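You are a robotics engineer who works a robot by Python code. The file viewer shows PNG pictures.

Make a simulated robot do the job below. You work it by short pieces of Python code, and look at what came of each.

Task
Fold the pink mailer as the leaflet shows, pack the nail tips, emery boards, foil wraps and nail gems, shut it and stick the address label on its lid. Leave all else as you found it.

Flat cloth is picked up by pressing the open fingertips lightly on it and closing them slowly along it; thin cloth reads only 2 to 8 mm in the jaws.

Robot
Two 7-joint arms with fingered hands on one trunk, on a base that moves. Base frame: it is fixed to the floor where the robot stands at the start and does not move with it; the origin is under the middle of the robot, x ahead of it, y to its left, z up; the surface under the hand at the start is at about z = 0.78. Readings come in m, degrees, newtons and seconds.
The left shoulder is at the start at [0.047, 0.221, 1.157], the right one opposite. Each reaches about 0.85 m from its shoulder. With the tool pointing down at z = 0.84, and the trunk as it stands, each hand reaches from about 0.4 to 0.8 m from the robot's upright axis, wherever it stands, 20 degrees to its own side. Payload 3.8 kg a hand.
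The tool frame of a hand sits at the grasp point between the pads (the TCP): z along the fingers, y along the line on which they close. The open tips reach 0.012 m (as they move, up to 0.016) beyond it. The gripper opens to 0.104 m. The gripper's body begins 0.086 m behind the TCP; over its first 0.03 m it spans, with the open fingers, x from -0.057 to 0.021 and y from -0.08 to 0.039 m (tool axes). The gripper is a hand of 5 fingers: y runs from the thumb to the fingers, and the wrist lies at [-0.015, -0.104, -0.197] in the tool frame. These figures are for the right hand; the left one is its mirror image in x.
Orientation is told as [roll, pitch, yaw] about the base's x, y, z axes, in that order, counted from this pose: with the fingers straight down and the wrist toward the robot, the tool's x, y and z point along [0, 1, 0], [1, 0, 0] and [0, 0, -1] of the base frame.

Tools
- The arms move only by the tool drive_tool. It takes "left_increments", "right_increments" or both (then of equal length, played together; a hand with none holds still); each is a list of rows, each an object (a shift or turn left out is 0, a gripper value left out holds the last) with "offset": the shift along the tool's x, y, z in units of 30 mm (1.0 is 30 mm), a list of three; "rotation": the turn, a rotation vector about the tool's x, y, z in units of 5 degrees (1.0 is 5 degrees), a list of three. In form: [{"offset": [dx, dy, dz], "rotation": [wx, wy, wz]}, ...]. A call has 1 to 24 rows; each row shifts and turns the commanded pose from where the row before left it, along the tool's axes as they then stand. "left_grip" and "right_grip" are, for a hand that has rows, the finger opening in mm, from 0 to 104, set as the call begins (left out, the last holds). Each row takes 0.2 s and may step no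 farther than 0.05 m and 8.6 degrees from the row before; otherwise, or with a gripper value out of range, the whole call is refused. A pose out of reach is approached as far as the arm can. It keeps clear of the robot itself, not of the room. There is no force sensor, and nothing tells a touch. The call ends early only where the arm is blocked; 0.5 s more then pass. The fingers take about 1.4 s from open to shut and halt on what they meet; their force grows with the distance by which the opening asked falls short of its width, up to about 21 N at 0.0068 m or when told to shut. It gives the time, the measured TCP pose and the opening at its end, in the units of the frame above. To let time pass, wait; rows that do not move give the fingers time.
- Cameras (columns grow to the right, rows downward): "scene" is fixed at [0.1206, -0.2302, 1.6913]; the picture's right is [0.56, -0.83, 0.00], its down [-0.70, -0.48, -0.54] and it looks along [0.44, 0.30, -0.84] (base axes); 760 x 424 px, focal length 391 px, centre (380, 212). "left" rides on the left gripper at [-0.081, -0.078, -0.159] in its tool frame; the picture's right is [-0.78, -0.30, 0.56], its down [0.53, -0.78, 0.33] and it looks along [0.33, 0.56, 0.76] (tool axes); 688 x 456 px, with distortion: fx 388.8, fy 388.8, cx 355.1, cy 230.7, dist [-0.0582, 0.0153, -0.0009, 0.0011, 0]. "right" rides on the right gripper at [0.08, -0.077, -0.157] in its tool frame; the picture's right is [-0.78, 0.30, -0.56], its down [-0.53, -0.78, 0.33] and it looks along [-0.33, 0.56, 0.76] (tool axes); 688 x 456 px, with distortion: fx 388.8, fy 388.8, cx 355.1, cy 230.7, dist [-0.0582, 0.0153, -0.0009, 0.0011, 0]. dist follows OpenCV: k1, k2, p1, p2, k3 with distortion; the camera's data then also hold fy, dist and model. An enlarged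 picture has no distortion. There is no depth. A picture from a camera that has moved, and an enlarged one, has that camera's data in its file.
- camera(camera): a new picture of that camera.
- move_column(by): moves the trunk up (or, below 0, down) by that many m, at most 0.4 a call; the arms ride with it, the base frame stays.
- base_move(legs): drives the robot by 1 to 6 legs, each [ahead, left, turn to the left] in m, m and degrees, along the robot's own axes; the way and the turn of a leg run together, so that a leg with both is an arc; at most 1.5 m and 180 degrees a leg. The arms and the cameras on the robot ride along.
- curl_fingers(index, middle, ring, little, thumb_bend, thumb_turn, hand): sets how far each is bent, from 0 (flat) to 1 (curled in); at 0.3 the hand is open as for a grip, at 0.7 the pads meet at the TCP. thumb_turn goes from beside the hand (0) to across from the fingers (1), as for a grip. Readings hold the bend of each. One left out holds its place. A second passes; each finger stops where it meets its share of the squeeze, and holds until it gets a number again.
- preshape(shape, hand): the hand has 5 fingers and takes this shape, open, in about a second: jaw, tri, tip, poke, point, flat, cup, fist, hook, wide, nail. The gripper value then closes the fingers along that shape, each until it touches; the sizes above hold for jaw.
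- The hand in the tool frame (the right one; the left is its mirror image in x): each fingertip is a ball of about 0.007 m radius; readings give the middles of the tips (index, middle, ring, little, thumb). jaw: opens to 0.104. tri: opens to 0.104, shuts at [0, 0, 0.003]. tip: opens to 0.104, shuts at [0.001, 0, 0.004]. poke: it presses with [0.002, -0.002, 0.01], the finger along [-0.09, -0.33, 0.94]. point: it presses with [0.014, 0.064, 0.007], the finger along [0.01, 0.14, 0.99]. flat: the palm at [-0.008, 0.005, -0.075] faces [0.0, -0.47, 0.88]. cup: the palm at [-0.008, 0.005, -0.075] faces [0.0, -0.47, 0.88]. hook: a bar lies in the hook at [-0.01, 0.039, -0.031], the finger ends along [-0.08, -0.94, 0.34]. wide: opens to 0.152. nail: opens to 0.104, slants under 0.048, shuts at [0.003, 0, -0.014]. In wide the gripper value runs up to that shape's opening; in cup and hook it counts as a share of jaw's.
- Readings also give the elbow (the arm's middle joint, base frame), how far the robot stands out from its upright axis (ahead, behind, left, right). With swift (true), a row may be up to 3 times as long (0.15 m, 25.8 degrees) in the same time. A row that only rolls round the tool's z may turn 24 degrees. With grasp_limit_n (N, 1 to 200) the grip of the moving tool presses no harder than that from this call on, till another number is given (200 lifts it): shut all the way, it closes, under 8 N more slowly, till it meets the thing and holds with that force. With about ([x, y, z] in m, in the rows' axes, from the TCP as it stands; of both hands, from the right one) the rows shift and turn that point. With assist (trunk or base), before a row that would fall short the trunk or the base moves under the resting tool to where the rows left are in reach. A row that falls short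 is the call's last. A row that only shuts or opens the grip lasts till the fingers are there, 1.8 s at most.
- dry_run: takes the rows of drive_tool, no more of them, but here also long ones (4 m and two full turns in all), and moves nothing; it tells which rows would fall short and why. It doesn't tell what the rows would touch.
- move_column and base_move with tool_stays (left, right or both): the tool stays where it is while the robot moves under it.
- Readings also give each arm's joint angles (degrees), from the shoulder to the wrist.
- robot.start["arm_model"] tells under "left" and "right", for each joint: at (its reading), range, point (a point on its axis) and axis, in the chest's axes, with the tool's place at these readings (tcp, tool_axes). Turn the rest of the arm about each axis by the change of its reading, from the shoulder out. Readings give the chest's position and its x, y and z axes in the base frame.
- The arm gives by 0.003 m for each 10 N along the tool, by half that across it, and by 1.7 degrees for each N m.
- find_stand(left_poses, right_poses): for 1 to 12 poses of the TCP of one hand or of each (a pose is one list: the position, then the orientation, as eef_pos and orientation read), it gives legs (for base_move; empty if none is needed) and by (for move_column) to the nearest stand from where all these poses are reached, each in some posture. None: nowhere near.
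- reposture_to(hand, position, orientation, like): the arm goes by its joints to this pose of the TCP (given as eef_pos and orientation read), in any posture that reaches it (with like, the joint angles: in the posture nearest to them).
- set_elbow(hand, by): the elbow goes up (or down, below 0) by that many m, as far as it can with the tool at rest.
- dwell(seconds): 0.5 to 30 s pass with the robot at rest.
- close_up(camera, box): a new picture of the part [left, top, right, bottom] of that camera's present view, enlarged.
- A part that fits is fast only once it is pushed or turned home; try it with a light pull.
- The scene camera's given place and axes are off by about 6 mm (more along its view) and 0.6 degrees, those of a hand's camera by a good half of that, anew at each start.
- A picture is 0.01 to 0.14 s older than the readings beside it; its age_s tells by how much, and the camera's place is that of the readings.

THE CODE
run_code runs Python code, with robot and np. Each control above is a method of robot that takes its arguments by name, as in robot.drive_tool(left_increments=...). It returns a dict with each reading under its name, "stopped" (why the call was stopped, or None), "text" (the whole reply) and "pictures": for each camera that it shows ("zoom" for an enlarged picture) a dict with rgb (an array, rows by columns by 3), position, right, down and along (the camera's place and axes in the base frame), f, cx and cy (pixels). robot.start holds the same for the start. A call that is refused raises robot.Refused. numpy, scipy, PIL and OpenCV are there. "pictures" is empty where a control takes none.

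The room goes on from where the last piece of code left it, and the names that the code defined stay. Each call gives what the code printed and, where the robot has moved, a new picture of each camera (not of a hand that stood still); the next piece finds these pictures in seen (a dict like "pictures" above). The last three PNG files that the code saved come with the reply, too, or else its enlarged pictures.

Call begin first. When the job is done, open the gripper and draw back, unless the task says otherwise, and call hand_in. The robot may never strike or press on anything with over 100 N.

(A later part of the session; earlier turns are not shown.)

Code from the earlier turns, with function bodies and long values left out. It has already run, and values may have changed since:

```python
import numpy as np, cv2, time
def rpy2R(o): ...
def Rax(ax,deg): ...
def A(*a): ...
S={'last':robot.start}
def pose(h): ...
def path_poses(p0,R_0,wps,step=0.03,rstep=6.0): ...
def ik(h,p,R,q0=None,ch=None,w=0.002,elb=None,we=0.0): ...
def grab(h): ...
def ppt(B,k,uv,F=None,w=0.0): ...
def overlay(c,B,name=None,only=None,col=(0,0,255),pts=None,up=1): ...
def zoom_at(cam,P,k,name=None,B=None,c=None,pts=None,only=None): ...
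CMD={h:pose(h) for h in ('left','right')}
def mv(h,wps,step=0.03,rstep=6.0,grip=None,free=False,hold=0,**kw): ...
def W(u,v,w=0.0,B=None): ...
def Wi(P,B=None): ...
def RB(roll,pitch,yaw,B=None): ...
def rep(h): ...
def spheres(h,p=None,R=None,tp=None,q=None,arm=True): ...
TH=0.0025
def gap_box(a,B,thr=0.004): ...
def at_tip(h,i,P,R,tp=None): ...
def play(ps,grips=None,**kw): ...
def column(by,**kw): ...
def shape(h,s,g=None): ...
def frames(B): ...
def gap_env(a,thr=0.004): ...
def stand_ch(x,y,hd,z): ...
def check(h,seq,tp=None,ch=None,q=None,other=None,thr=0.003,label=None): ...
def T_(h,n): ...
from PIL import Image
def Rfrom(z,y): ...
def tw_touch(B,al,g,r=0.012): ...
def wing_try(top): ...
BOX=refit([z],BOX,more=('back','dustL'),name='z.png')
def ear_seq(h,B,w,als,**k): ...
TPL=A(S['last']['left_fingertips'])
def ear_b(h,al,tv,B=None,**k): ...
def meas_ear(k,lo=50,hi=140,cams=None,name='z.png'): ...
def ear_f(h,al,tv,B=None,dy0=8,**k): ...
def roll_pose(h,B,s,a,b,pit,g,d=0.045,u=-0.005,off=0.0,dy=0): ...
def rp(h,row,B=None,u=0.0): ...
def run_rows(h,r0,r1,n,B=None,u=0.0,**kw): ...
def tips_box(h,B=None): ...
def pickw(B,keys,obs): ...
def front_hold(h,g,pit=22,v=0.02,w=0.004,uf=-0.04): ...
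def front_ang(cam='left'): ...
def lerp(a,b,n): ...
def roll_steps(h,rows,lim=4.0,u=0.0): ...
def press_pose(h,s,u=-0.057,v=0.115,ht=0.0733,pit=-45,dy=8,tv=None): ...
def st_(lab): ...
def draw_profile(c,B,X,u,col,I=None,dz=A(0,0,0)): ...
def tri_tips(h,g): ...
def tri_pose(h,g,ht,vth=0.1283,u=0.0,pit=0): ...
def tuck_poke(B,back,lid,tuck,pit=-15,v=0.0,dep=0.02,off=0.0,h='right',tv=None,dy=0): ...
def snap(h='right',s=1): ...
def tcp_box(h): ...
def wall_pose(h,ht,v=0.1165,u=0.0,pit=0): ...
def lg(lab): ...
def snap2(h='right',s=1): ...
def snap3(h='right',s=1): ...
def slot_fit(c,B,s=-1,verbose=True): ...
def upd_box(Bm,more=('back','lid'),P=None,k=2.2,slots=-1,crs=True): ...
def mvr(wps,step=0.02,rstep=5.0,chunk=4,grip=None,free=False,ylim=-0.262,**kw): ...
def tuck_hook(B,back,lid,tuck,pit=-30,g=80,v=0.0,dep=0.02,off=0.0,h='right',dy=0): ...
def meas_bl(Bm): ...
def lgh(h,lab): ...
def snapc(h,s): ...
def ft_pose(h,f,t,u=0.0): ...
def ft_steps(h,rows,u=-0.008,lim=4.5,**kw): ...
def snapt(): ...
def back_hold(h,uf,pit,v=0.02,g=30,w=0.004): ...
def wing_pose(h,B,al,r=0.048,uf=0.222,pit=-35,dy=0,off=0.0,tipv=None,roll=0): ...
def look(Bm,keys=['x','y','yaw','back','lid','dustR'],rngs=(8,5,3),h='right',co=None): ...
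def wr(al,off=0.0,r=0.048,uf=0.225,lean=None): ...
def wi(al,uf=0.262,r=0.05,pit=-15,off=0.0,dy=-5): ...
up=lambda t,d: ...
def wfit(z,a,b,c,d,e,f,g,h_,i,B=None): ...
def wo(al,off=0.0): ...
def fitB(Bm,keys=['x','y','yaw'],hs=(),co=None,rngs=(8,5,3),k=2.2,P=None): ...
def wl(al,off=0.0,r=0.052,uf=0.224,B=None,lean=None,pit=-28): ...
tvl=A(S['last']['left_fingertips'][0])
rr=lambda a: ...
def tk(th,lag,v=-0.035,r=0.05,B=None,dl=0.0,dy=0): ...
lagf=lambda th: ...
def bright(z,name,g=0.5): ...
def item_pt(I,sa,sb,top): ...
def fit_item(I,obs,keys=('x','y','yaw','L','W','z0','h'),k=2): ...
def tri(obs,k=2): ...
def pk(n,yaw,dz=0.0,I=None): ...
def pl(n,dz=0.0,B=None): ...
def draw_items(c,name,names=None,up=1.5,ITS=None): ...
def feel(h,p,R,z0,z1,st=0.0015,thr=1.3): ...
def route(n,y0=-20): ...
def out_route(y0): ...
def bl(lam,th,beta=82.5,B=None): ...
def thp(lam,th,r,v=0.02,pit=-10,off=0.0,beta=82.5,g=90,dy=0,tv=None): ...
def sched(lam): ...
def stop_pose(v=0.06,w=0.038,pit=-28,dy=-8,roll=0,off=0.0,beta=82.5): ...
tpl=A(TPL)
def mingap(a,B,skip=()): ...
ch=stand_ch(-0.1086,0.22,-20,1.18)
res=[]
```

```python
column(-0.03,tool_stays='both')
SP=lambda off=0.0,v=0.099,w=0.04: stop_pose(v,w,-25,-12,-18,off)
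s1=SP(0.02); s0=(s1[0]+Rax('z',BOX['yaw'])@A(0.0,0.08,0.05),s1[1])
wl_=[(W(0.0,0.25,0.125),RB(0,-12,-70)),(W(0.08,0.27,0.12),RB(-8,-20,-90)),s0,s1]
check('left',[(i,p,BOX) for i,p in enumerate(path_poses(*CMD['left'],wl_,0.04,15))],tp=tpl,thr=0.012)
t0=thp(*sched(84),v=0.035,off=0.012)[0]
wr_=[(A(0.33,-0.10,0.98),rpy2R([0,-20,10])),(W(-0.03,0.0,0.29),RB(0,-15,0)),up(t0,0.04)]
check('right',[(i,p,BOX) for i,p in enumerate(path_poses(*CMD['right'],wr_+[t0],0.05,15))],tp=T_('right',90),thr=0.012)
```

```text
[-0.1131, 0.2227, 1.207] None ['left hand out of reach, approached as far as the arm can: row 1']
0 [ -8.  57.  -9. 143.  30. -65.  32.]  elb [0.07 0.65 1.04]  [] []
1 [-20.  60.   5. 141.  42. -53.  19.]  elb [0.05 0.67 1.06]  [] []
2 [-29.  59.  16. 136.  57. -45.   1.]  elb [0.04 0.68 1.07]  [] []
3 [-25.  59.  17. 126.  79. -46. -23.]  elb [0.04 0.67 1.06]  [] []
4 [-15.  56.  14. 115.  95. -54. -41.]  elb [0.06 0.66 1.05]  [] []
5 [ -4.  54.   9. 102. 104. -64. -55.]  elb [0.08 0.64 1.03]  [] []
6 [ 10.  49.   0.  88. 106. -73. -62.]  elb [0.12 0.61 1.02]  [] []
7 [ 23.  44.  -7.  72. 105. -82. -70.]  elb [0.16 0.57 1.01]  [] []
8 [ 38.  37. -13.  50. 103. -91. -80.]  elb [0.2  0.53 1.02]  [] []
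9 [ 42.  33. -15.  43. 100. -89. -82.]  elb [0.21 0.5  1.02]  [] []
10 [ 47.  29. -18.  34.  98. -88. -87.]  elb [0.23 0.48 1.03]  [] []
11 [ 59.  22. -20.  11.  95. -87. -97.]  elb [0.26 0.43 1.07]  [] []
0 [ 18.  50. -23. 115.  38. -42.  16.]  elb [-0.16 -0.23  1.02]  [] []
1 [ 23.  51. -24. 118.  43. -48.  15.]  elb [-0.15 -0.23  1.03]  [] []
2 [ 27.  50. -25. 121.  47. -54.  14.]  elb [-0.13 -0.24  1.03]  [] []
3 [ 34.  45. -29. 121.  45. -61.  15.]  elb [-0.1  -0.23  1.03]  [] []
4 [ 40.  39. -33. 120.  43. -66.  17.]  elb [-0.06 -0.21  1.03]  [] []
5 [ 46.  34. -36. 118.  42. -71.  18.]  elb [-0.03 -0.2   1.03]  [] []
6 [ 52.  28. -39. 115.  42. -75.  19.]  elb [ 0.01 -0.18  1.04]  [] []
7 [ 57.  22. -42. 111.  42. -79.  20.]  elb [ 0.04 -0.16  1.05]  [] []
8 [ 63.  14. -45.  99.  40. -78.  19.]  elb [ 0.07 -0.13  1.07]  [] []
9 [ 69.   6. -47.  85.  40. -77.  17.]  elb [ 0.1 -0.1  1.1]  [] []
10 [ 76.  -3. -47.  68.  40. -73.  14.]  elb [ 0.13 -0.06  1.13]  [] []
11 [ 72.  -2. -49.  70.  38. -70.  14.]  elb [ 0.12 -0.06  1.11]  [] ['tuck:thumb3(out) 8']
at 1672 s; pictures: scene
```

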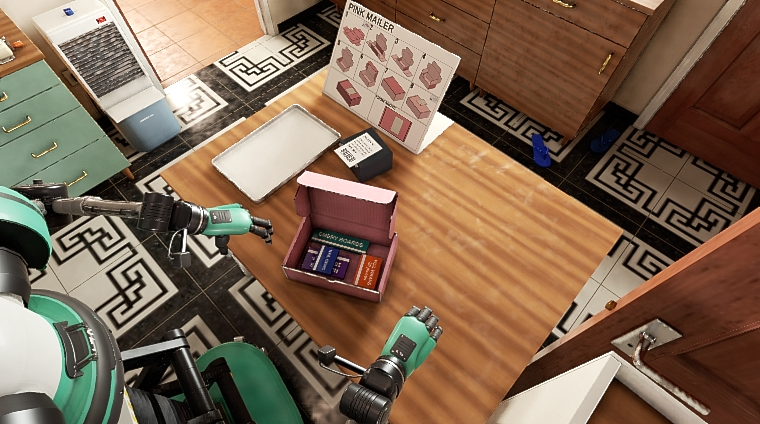

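```python
mv('left',[(W(0.0,0.20,0.125),RB(0,-8,-65))],step=0.015,free=True)
shape('left','point'); 
mv('left',[(W(0.03,0.25,0.125),RB(0,-12,-78)),wl_[1]],step=0.02,rstep=4,free=True)
column(-0.045,tool_stays='both')
tvl=A(S['last']['left_fingertips'][0]); tpl=A(S['last']['left_fingertips']); print(tpl.round(4))
s1=SP(0.015); s0=(s1[0]+Rax('z',BOX['yaw'])@A(0.0,0.08,0.05),s1[1])
check('left',[(i,p,BOX) for i,p in enumerate(path_poses(*CMD['left'],[s0,s1,SP()],0.04,15))],tp=tpl,thr=0.012)
mv('left',[s0,s1],step=0.015,rstep=4,free=True); rep('left')
B9=fitB(dict(BOX),keys=['x','y','yaw','back','lid','tuck','dustL'],hs=['left'],rngs=(4,3,2))
```

```text
[-0.1018, 0.2183, 1.1615] None []
[[-0.0137  0.0621 -0.0004]
 [ 0.0093 -0.0067 -0.0564]
 [ 0.0256 -0.0096 -0.0627]
 [ 0.0368 -0.0101 -0.0666]
 [-0.0182  0.0307 -0.0269]]
0 [  8.  62.  -1.  96. 117. -66. -59.]  elb [0.13 0.64 1.02]  [] []
1 [ 22.  54. -10.  82. 115. -76. -65.]  elb [0.16 0.61 0.99]  [] []
2 [ 35.  46. -17.  65. 113. -86. -71.]  elb [0.19 0.56 0.99]  [] []
3 [ 38.  42. -19.  61. 110. -85. -73.]  elb [0.21 0.54 0.98]  [] []
4 [ 42.  38. -22.  56. 108. -84. -75.]  elb [0.22 0.52 0.98]  [] []
5 [ 46.  34. -24.  49. 106. -83. -77.]  elb [0.23 0.5  0.98]  [] []
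6 [ 41.  35. -23.  56. 106. -81. -74.]  elb [0.22 0.51 0.97]  [] ['back:index3(out) -0', 'lid:index2(out) 9', 'bearL:index3(in) 12', 'dustL:index2(in) 11']
left err mm [ 0.4  1.  -0.2] deg [0.  0.2 0.1] bend [0.29, 1.0, 1.0, 1.0, 0.99, 0.87] J [46.2, 35.3, -27.3, 49.3, 109.2, -81.3, -77.0] elb [0.2285, 0.4994, 0.9822]
{'x': 0.4171, 'y': 0.0766, 'yaw': 18.5463, 'back': 75.2047, 'lid': 10.9284, 'tuck': 65.813, 'dustL': 88.1306} n 61 med 0.19
at 1683 s; pictures: scene, left, a.png, b.png
```

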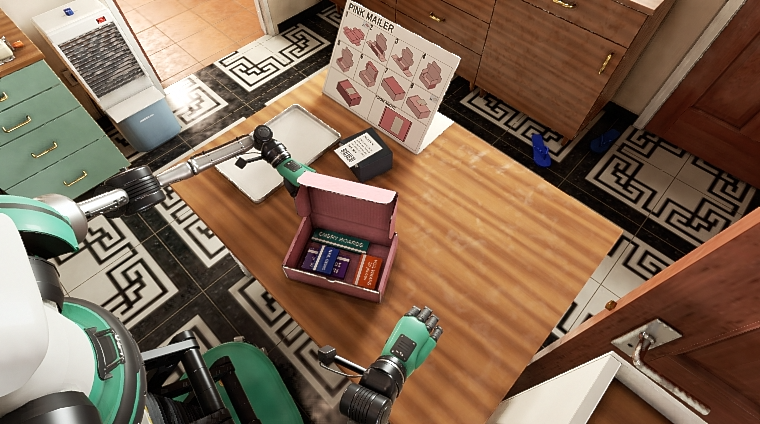

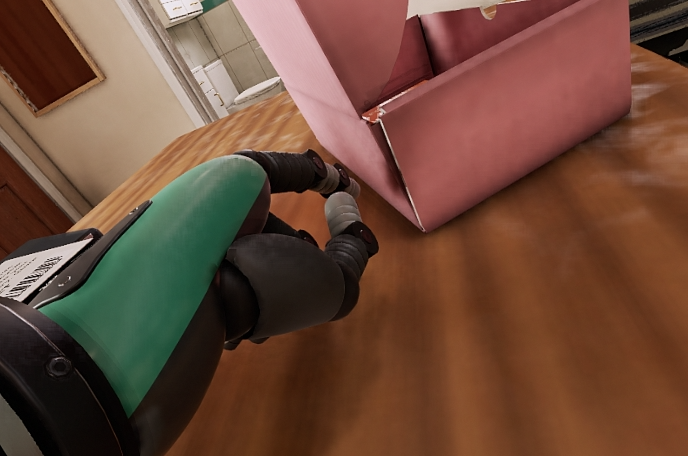

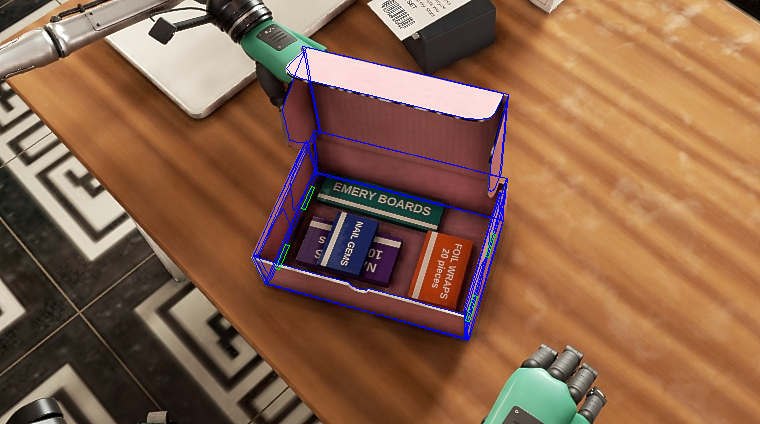

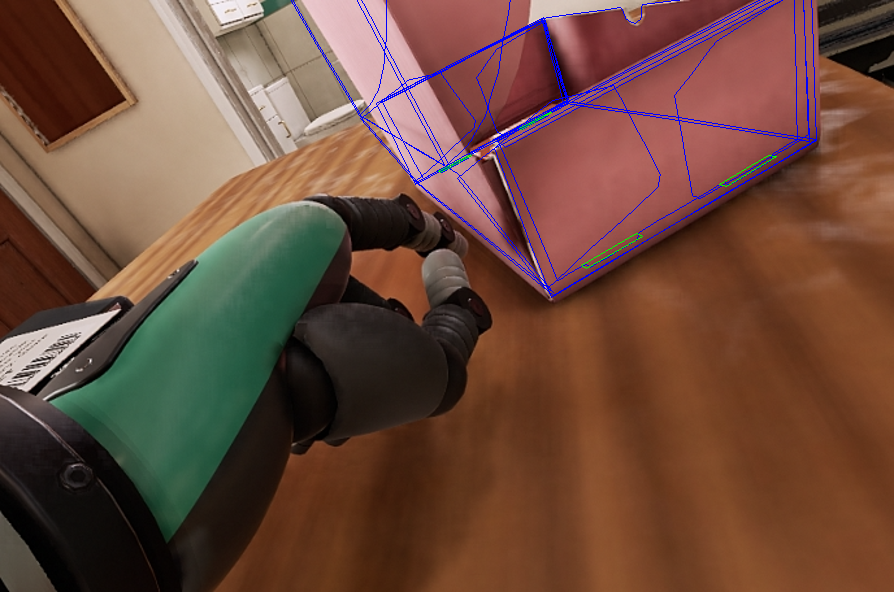

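```python
cl=grab('left')
B7=pickw(BOX,['x','y','yaw','back','lid'],[('back',(0.148,0.117),(363,118),cl,-TH),('sideL',(0.077,0.192),(381,120),cl,-TH),('sideL',(0.077,0.12),(424,232),cl,-TH),('sideL',(-0.077,0.12),(630,114),cl,-TH),('dustL',(0.17,0.143),(402,43),cl,-TH)])
mv('left',SP(0.001),step=0.004); rep('left')
t0=thp(*sched(84),v=0.035,off=0.012)[0]
wr_=[(A(0.33,-0.10,0.98),rpy2R([0,-20,10])),(W(-0.03,0.0,0.29),RB(0,-15,0)),up(t0,0.035)]
mvr(wr_,step=0.025,grip=90,free=True); rep('right')
tvt=A(S['last']['right_fingertips'][4]); print(np.round(S['last']['right_fingertips'],4))
overlay(grab('left'),BOX,'a.png',up=1.3); overlay(grab('right'),BOX,'b.png',up=1.3);
```

```text
{'x': 0.4181, 'y': 0.0776, 'yaw': 18.1327, 'back': 85.3865, 'lid': 1.408} [ 1.7  4.2 -2.5 -2.8 -1.1  0.5  0.7 -3.7  0.6 -0.8]
left err mm [-0.1  0.9 -0.7] deg [0.1 0.1 0.3] bend [0.29, 1.0, 1.0, 1.0, 0.99, 0.87] J [42.1, 37.1, -26.4, 56.4, 109.6, -79.1, -74.3] elb [0.216, 0.513, 0.9757]
elbow min y -0.2474 [0.1445, -0.0774, 1.1074]
right err mm [-1.5  0.3 -0.9] deg [ 0.1 -0.   0.2] bend [0.35, 0.35, 0.35, 0.36, 0.36, 0.98] J [84.4, -1.2, -50.3, 71.0, 45.8, -76.3, 17.5] elb [0.1445, -0.0774, 1.1074]
[[ 0.0058  0.0519  0.004 ]
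 [-0.0109  0.0518  0.0041]
 [-0.0266  0.0531 -0.0002]
 [-0.0434  0.0515 -0.0168]
 [-0.0003 -0.0531  0.002 ]]
at 1691 s; pictures: scene, right, left, a.png, b.png
```

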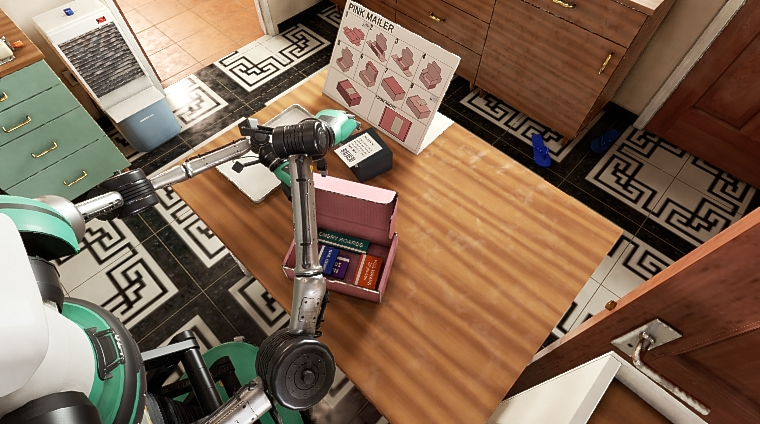

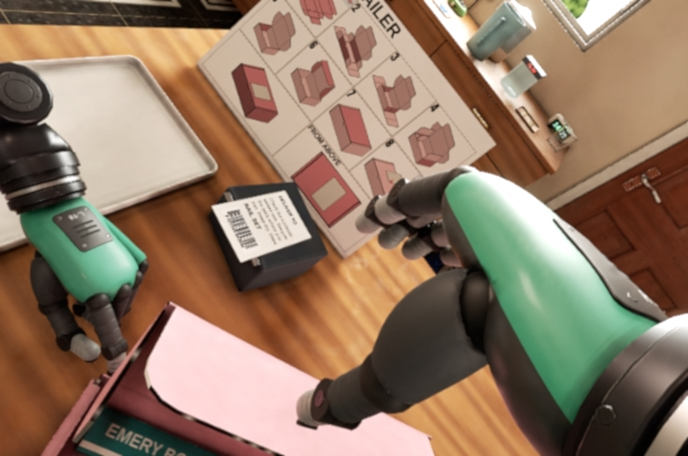

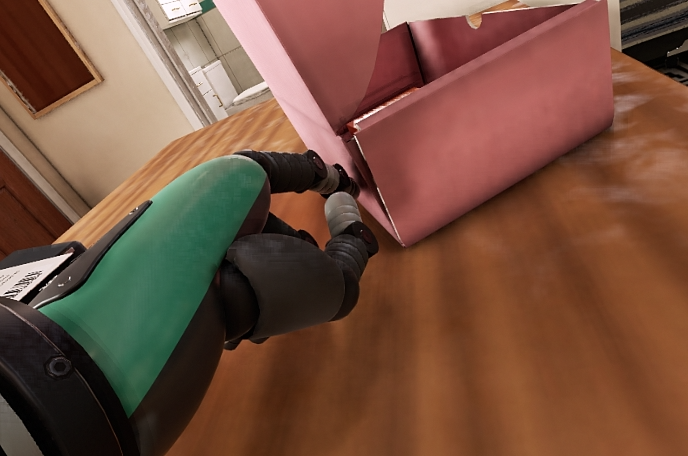

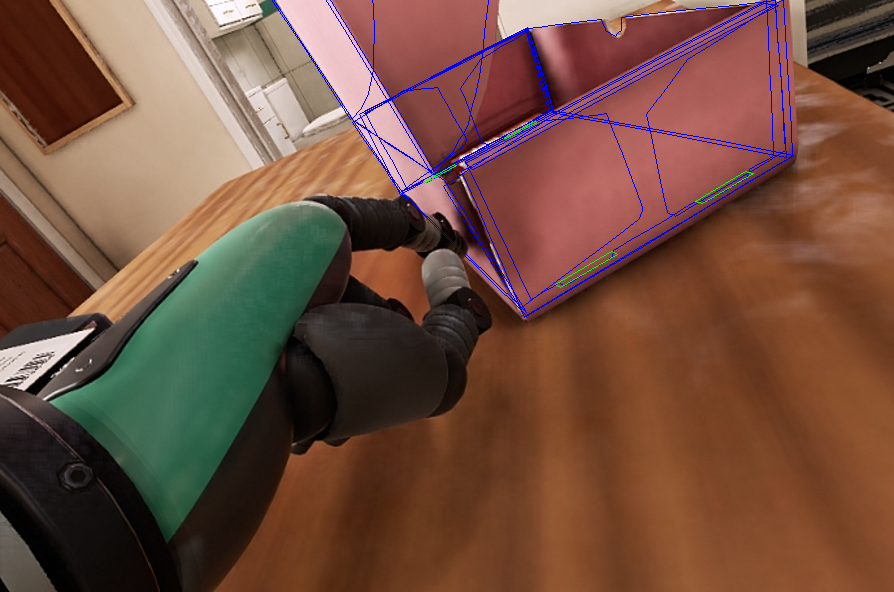

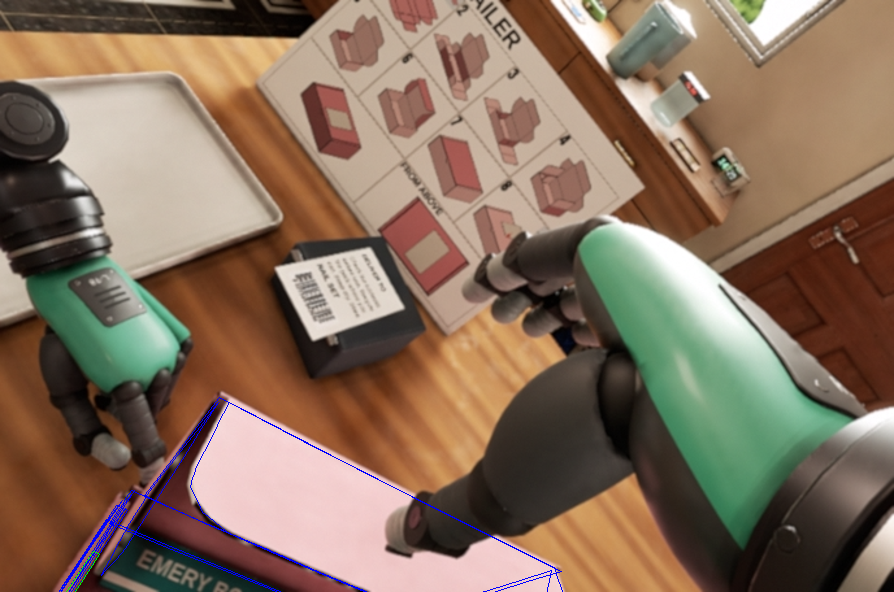

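```python
def sched(lam):
    th=float(np.interp(lam,[84,90,122,148,170],[70,75,77,97,97])); r=0.055-0.0060*np.radians(lam+th-154)
    return lam,th,r
TP=lambda lam,off=0.0,**k: thp(*sched(lam),v=0.035,tv=tvt,off=off,**k)
mv('right',TP(84,0.012)[0],step=0.01,free=True)
play({'right':[TP(84,0.007)[0],TP(84,0.003)[0]]+[TP(l)[0] for l in np.arange(84,116.1,2)]}); rep('right')
B9=fitB(TP(116)[1],keys=['x','y','yaw','lid','tuck'],hs=['left','right'],rngs=(8,5,3),co=['lid','tuck'])
```

```text
right err mm [-0.5  0.2 -0.1] deg [0.1 0.  0.4] bend [0.35, 0.35, 0.35, 0.36, 0.35, 0.98] J [67.2, 15.6, -53.9, 100.5, 40.9, -76.4, 26.0] elb [0.0824, -0.1462, 1.0269]
{'x': 0.4176, 'y': 0.0739, 'yaw': 18.3805, 'lid': 36.513, 'tuck': 71.301} n 72 med 0.69
at 1697 s; pictures: scene, right, a.png, b.png, c.png
```

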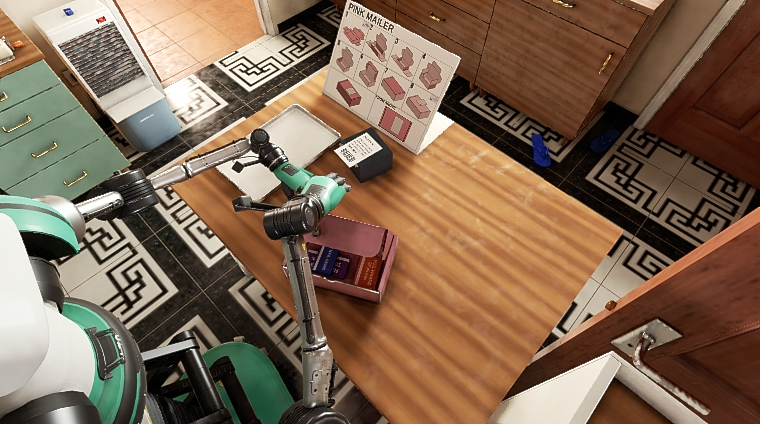

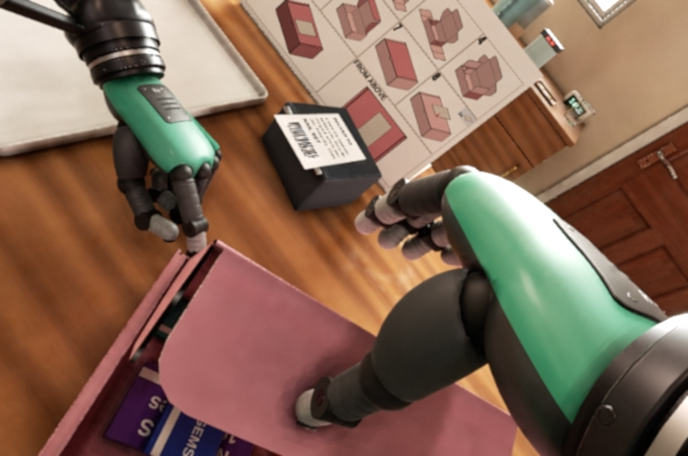

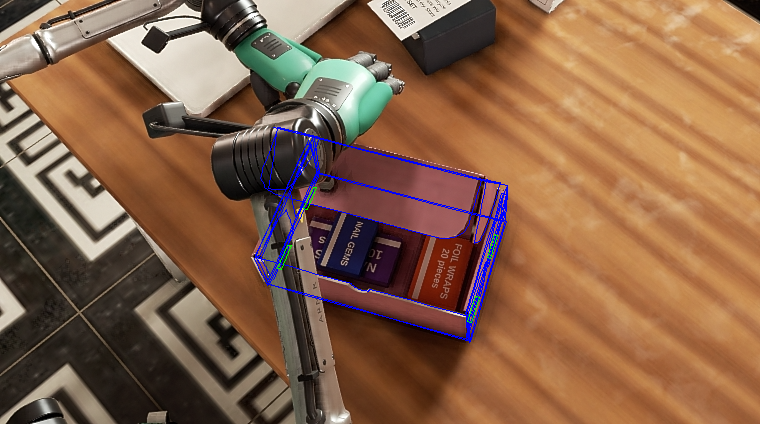

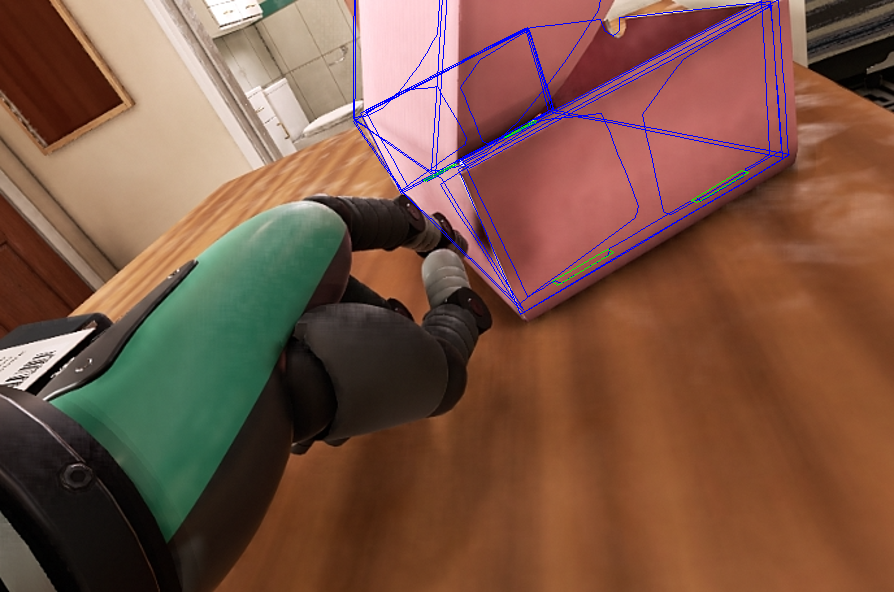

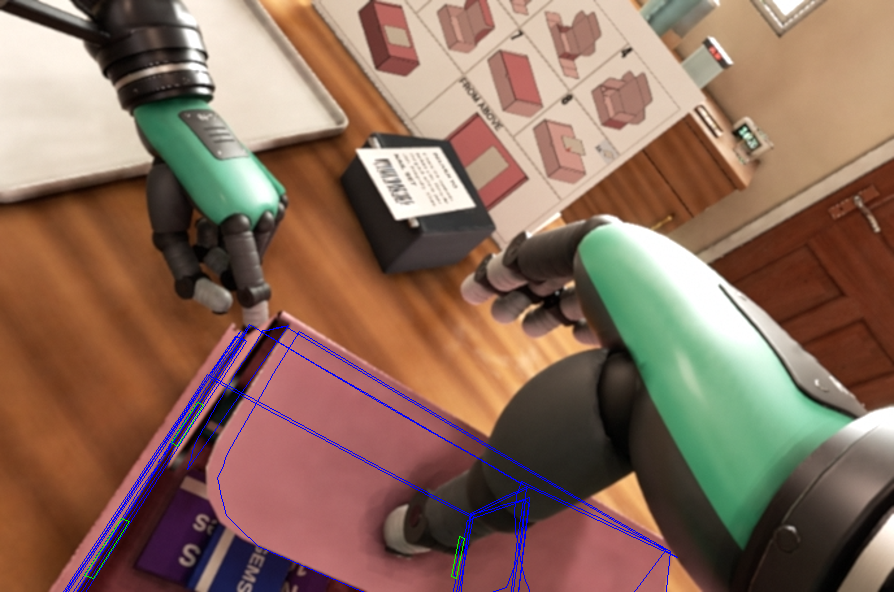

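```python
B9=fitB(bl(116,75,89),keys=['lid','tuck'],hs=['left','right'],rngs=(6,4,3))
zoom_at('scene',W(0.03,-0.10,0.10),6,'a.png'); zoom_at('left',W(0.05,0.11,0.08),2.5,'b.png');
Image.open('c.png').save('c.png')
```

```text
{'lid': 26.982, 'tuck': 80.6507} n 55 med 0.54
at 1697 s; pictures: a.png, b.png, c.png
```

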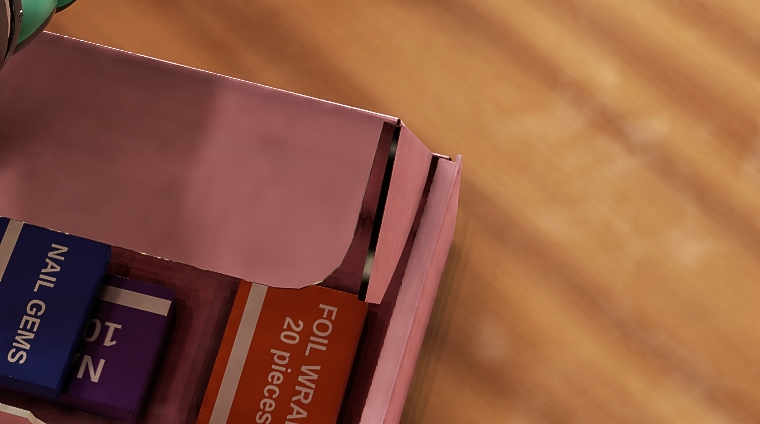

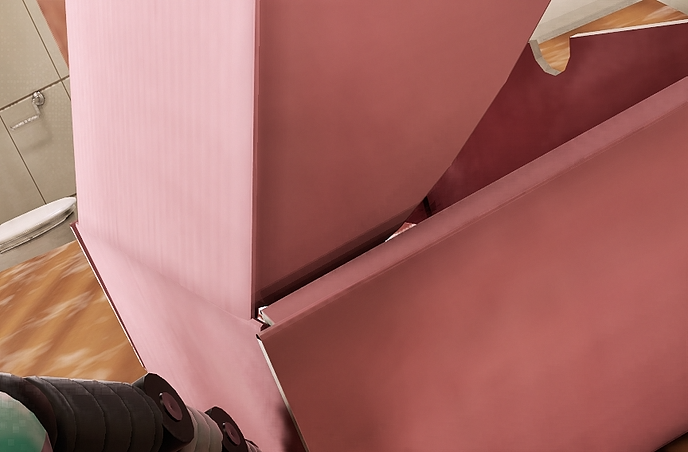

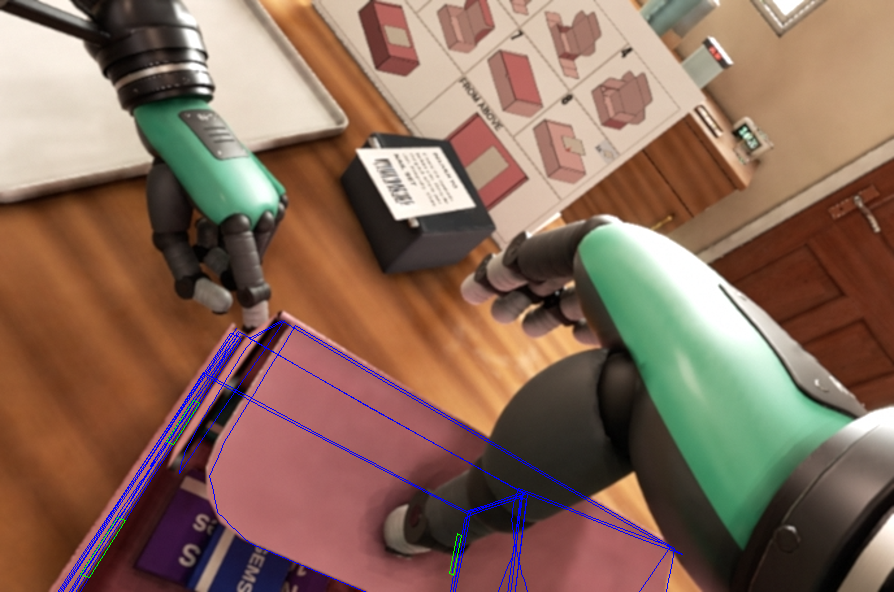

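```python
play({'right':[TP(l)[0] for l in np.arange(118,142.1,2)]}); rep('right'); rep('left')
print(sched(142))
B9=fitB(bl(142,93,85),keys=['back','lid','tuck'],hs=['left','right'],rngs=(6,4,3))
```

```text
right err mm [-1.   1.  -0.9] deg [-0.3  0.3  0.3] bend [0.35, 0.35, 0.35, 0.36, 0.36, 0.98] J [58.2, 22.8, -57.5, 107.7, 36.0, -70.7, 28.3] elb [0.042, -0.1655, 0.9944]
left err mm [-0.4  1.  -0.4] deg [0.1 0.4 0.2] bend [0.29, 1.0, 1.0, 1.0, 0.99, 0.87] J [42.0, 37.2, -26.3, 56.7, 109.7, -79.1, -74.0] elb [0.2168, 0.5151, 0.9743]
(142, 92.38461538461539, np.float64(0.04658214276153504))
{'back': 85.2784, 'lid': 64.8401, 'tuck': 103.2574} n 57 med 1.57
at 1700 s; pictures: scene, right, a.png, b.png, c.png
```

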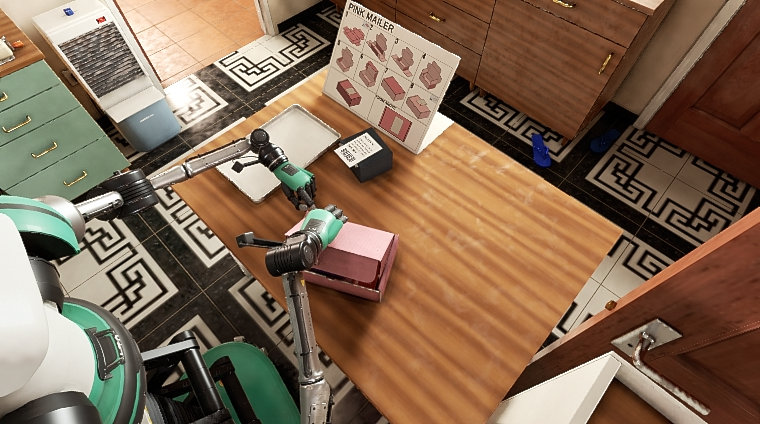

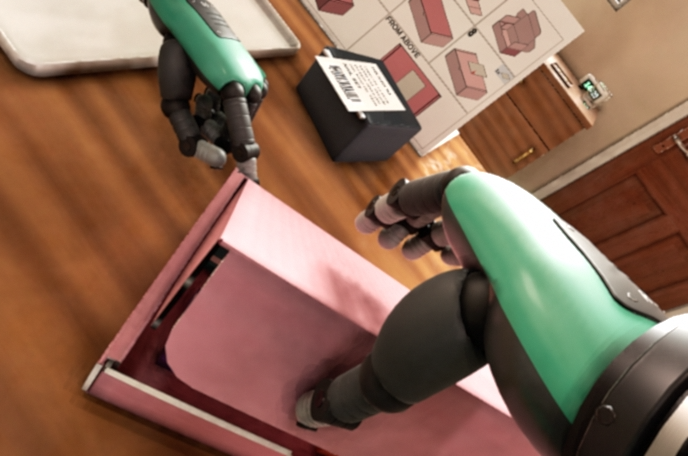

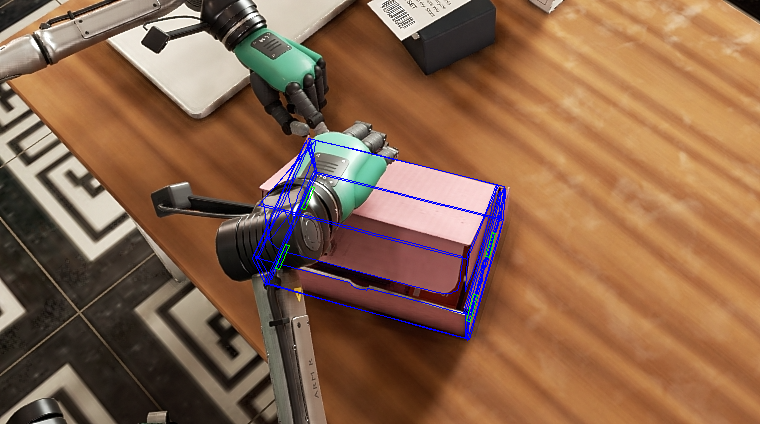

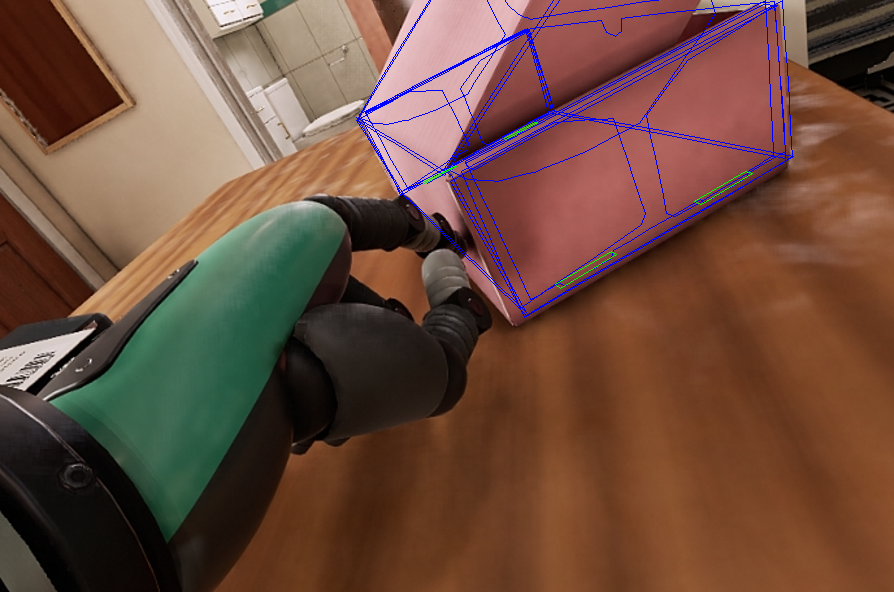

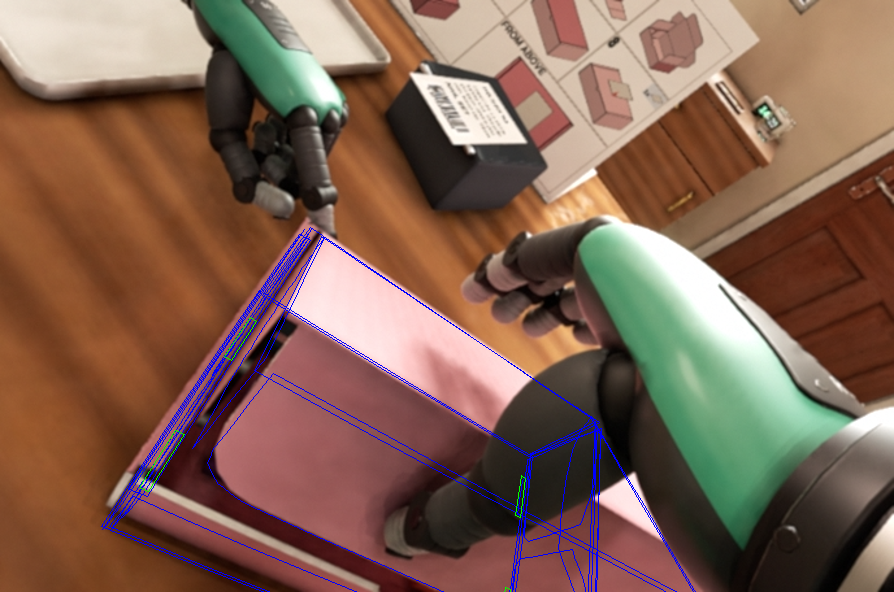

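```python
cl=grab('left'); cr=grab('right')
obs=[('sideL',(0.077,0.12),(397,250),cl,-TH),('sideL',(-0.077,0.12),(606,126),cl,-TH),('lid',(0.296,0.109),(219,241),cr,-TH),('tuck',(0.296,0.104),(230,250),cr,-TH),('tuck',(0.35,0.1025),(166,352),cr,-TH),('tuck',(0.362,0.082),(183,381),cr,-TH),
('front',(-0.148,0.117),(103,368),cr,-TH),('sideL',(-0.077,0.12),(82,391),cr,-TH),('back',(0.148,0.117),(239,170),cr,-TH)]
B7=pickw(bl(142,95,90),['x','y','yaw','back','lid','tuck'],obs)
B9=fitB(B7,keys=['x','y','yaw','lid','tuck'],hs=['left','right'],rngs=(3,2))
for B in (B7,B9):
    F=frames(B); H=Wi(ppt(B,'lid',[(0.148,0)],F,w=-TH/2)[0],B); T=Wi(ppt(B,'tuck',[(0.362,0)],F,w=-TH)[0],B); Fr=Wi(ppt(B,'front',[(-0.148,0.05)],F)[0],B)
    print(H,T,Fr,'R',np.hypot(*(T-H)[[0,2]]),'room',np.hypot(*(Fr-H)[[0,2]]))
```

```text
{'x': 0.4221, 'y': 0.0799, 'yaw': 17.9423, 'back': 88.3567, 'lid': 56.0681, 'tuck': 96.8185} [-2.6  2.9  2.   1.7  0.1 -0.4 -1.9  1.8 -3.9 -4.8  8.6  5.3  0.   1.  -3.6  0.5  2.2 -0.3]
{'x': 0.4219, 'y': 0.0806, 'yaw': 18.6505, 'lid': 56.6802, 'tuck': 93.1697} n 63 med 0.63
[ 0.0782 -0.      0.0709] [-0.0753 -0.      0.0998] [-0.0749  0.0501  0.0709] R 0.15628231770022072 room 0.15318034022458082
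[0.0782 0.     0.0709] [-0.0792  0.      0.1003] [-0.0749  0.0501  0.0709] R 0.16022265060130872 room 0.15318034022458074
at 1700 s; pictures: a.png, b.png, c.png
```

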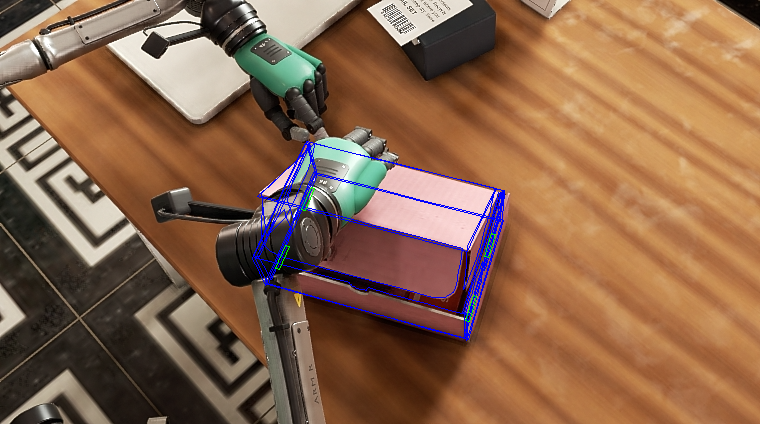

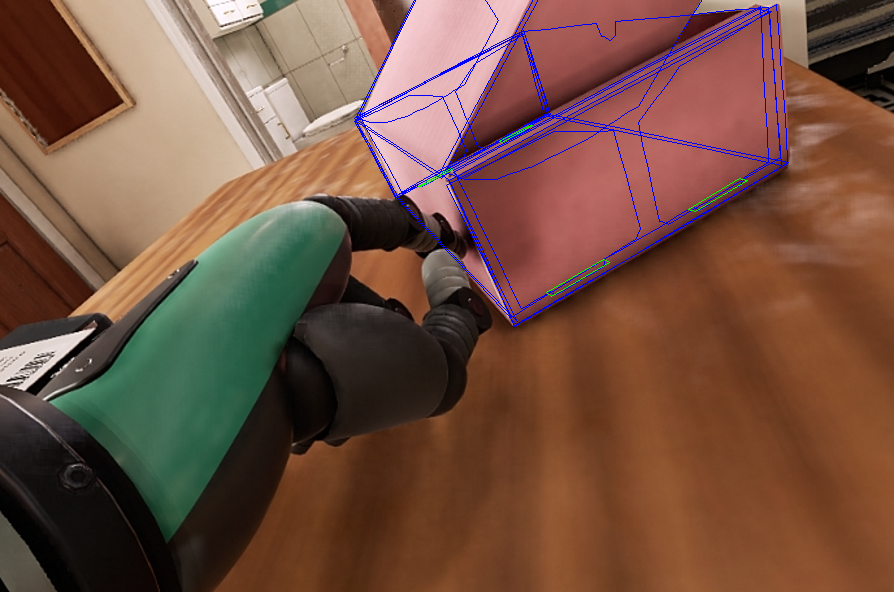

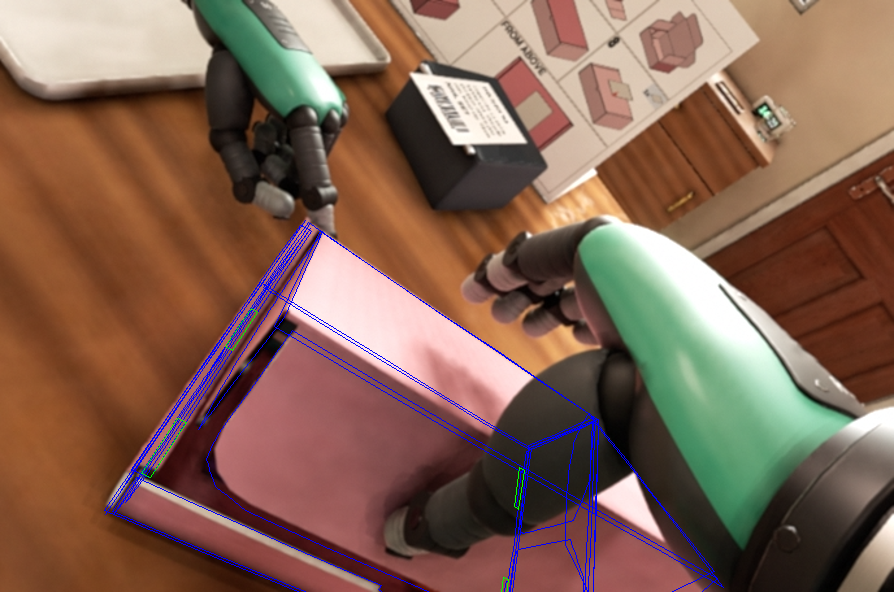

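```python
BOX.update(x=0.422,y=0.0803,yaw=18.4)
Bc=bl(144.8,95.5,88.4)
p,R=pose('right'); tb=p+R@A(S['last']['right_fingertips'][4]); Rt,tt=frames(Bc)['tuck']; loc=(tb-tt)@Rt; print(loc, 'scale',BOX['scale'])
r0=loc[0]/BOX['scale']-0.296; v0=loc[1]/BOX['scale']; o0=-loc[2]-TH-0.0065
def TQ(lam,th,beta=88.4,dr=0): 
    r=r0-0.006*np.radians(lam+th-240.3)+dr
    return thp(lam,th,r,v=v0,tv=tvt,off=o0,beta=beta)
print(r0,v0,o0,np.round((TQ(144.8,95.5)[0][0]-CMD['right'][0])*1000,1))
play({'right':[TQ(l,t)[0] for l,t in ((145,97),(145.5,99),(146,101),(146.5,103),(147.5,103.5),(148.5,103.5),(149.5,103.5),(150.5,103.5))]}); rep('right')
B9=fitB(TQ(150.5,103.5)[1],keys=['x','y','yaw','lid','tuck'],hs=['left','right'],rngs=(3,2))
zoom_at('scene',W(-0.075,-0.06,0.08),6,'a.png'); zoom_at('right',W(-0.075,0.085,0.08),2.5,'b.png'); Image.open('c.png').save('c.png')
```

```text
[ 0.337   0.0337 -0.0117] scale 1.0023729707538986
0.04022931490522863 0.0336602226124809 0.002691690669562696 [-1.6  0.5 -1.6]
right err mm [-2.1 -1.8 -0.8] deg [-0.1  0.2  0.2] bend [0.35, 0.35, 0.35, 0.36, 0.36, 0.98] J [56.0, 23.5, -58.4, 107.6, 33.7, -68.5, 28.9] elb [0.038, -0.1672, 0.9808]
{'x': 0.4217, 'y': 0.0812, 'yaw': 19.2094, 'lid': 60.7028, 'tuck': 110.7844} n 53 med 0.71
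at 1702 s; pictures: scene, right, left, a.png, b.png, c.png
```

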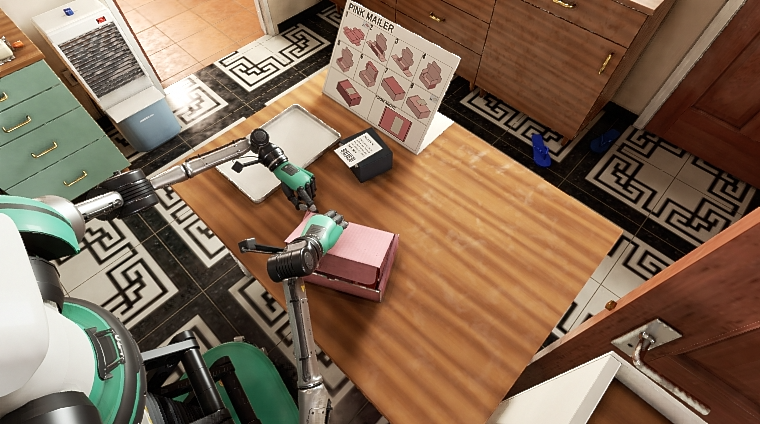

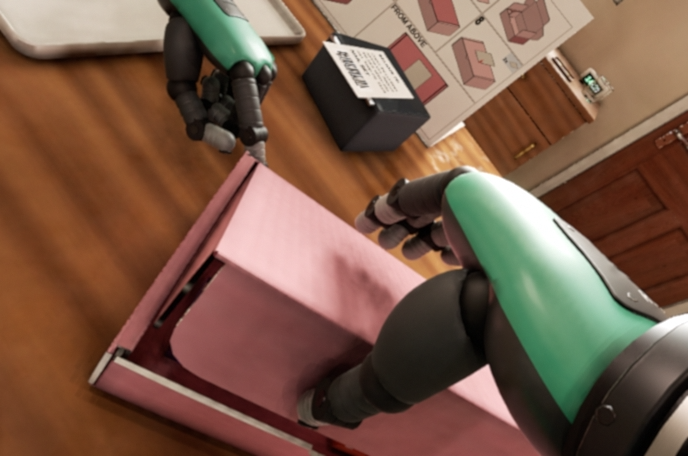

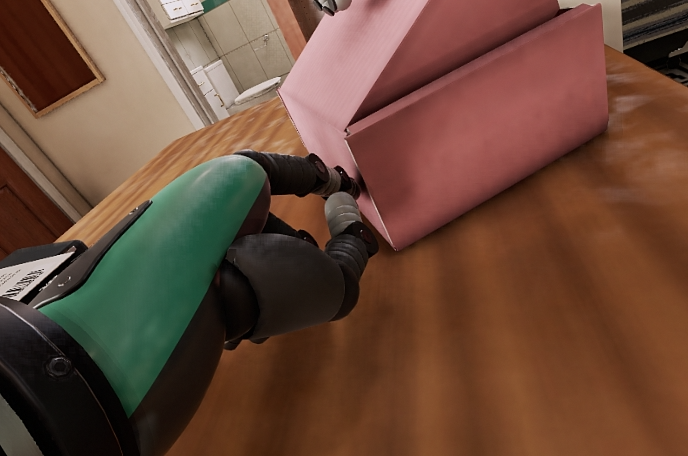

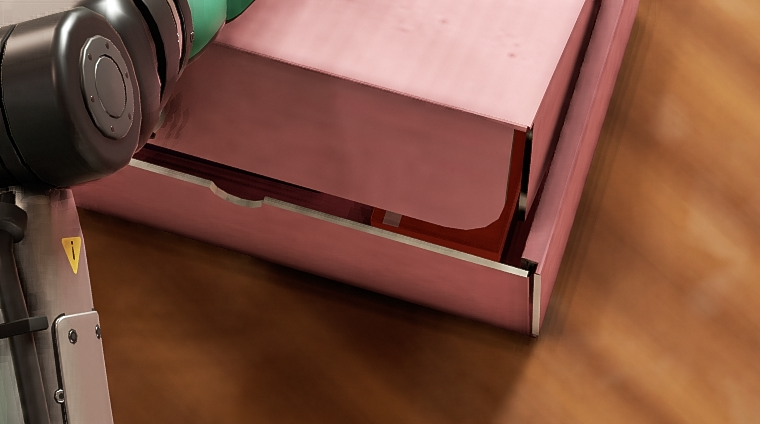

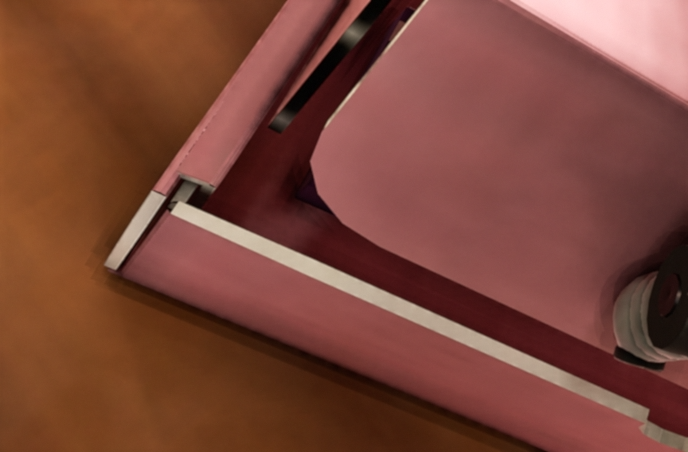

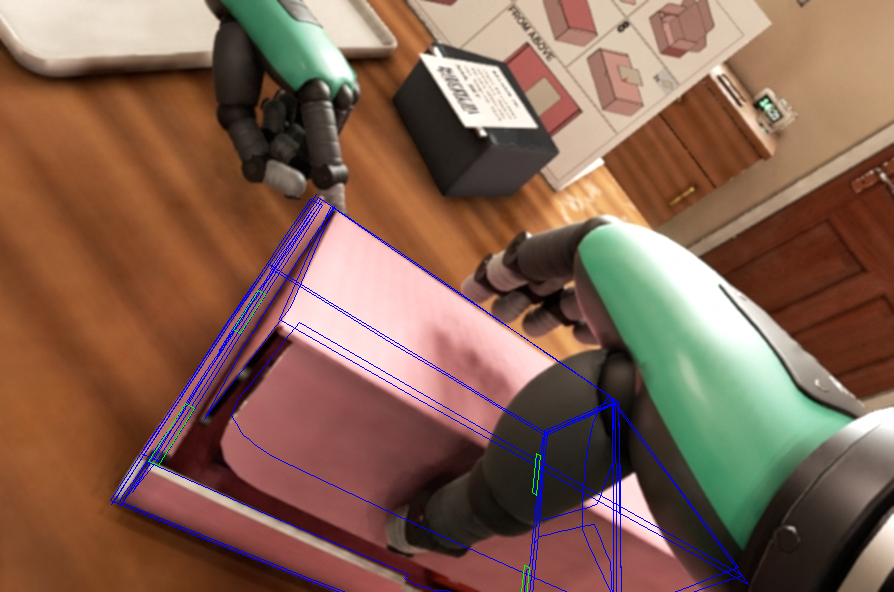

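```python
za=zoom_at('scene',W(-0.075,-0.06,0.08),6); zb=zoom_at('right',W(-0.075,0.085,0.08),2.5)
obs=[('tuck',(0.296,-0.104),(515,129),za,-TH),('lid',(0.296,-0.109),(532,126),za,-TH),('tuck',(0.362,-0.082),(468,230),za,-TH),('tuck',(0.35,-0.1025),(504,210),za,-TH),('front',(-0.148,-0.117),(528,270),za,0),('sideR',(-0.077,-0.12),(539,336),za,-TH),
('tuck',(0.35,0.1025),(311,162),zb,-TH),('tuck',(0.362,0.082),(372,241),zb,-TH),('front',(-0.148,0.117),(178,201),zb,0),('front',(-0.148,0.117),(171,210),zb,-TH),('sideL',(-0.077,0.12),(106,266),zb,-TH),
('lid',(0.296,0.109),(214,253),grab('right'),-TH),('back',(0.148,0.117),(251,153),grab('right'),-TH)]
B7=pickw(TQ(150.5,102)[1],['x','y','yaw','back','lid','tuck','front'],obs)
def room(B):
    F=frames(B); H=Wi(ppt(B,'lid',[(0.148,0)],F,w=-TH/2)[0],B); T=Wi(ppt(B,'tuck',[(0.362,0)],F,w=-TH)[0],B); Fr=Wi(ppt(B,'front',[(-0.148,0.05)],F)[0],B)
    print(H,T,Fr,'R',np.hypot(*(T-H)[[0,2]]),'room',np.hypot(*(Fr-H)[[0,2]]))
room(B7); overlay(za,B7,'a.png',only=['tuck','front','lid']); overlay(zb,B7,'b.png',only=['tuck','front','lid']);
```

```text
{'x': 0.4238, 'y': 0.0786, 'yaw': 18.3622, 'back': 83.5528, 'lid': 71.2848, 'tuck': 99.2517, 'front': 87.8264} [  2.8  -0.9   0.4   0.5 -18.8  -6.   -1.    8.8   3.4  -2.3   2.1  -1.9  -4.   -0.3   6.4  -2.8   2.3  -0.4   0.4   3.7  -0.7   1.3  -0.7   2.9   5.3  -6.5]
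[0.0843 0.     0.0705] [-0.0693 -0.      0.0703] [-0.0777  0.0501  0.0709] R 0.1536119076622284 room 0.1619532805703663
at 1702 s; pictures: a.png, b.png
```

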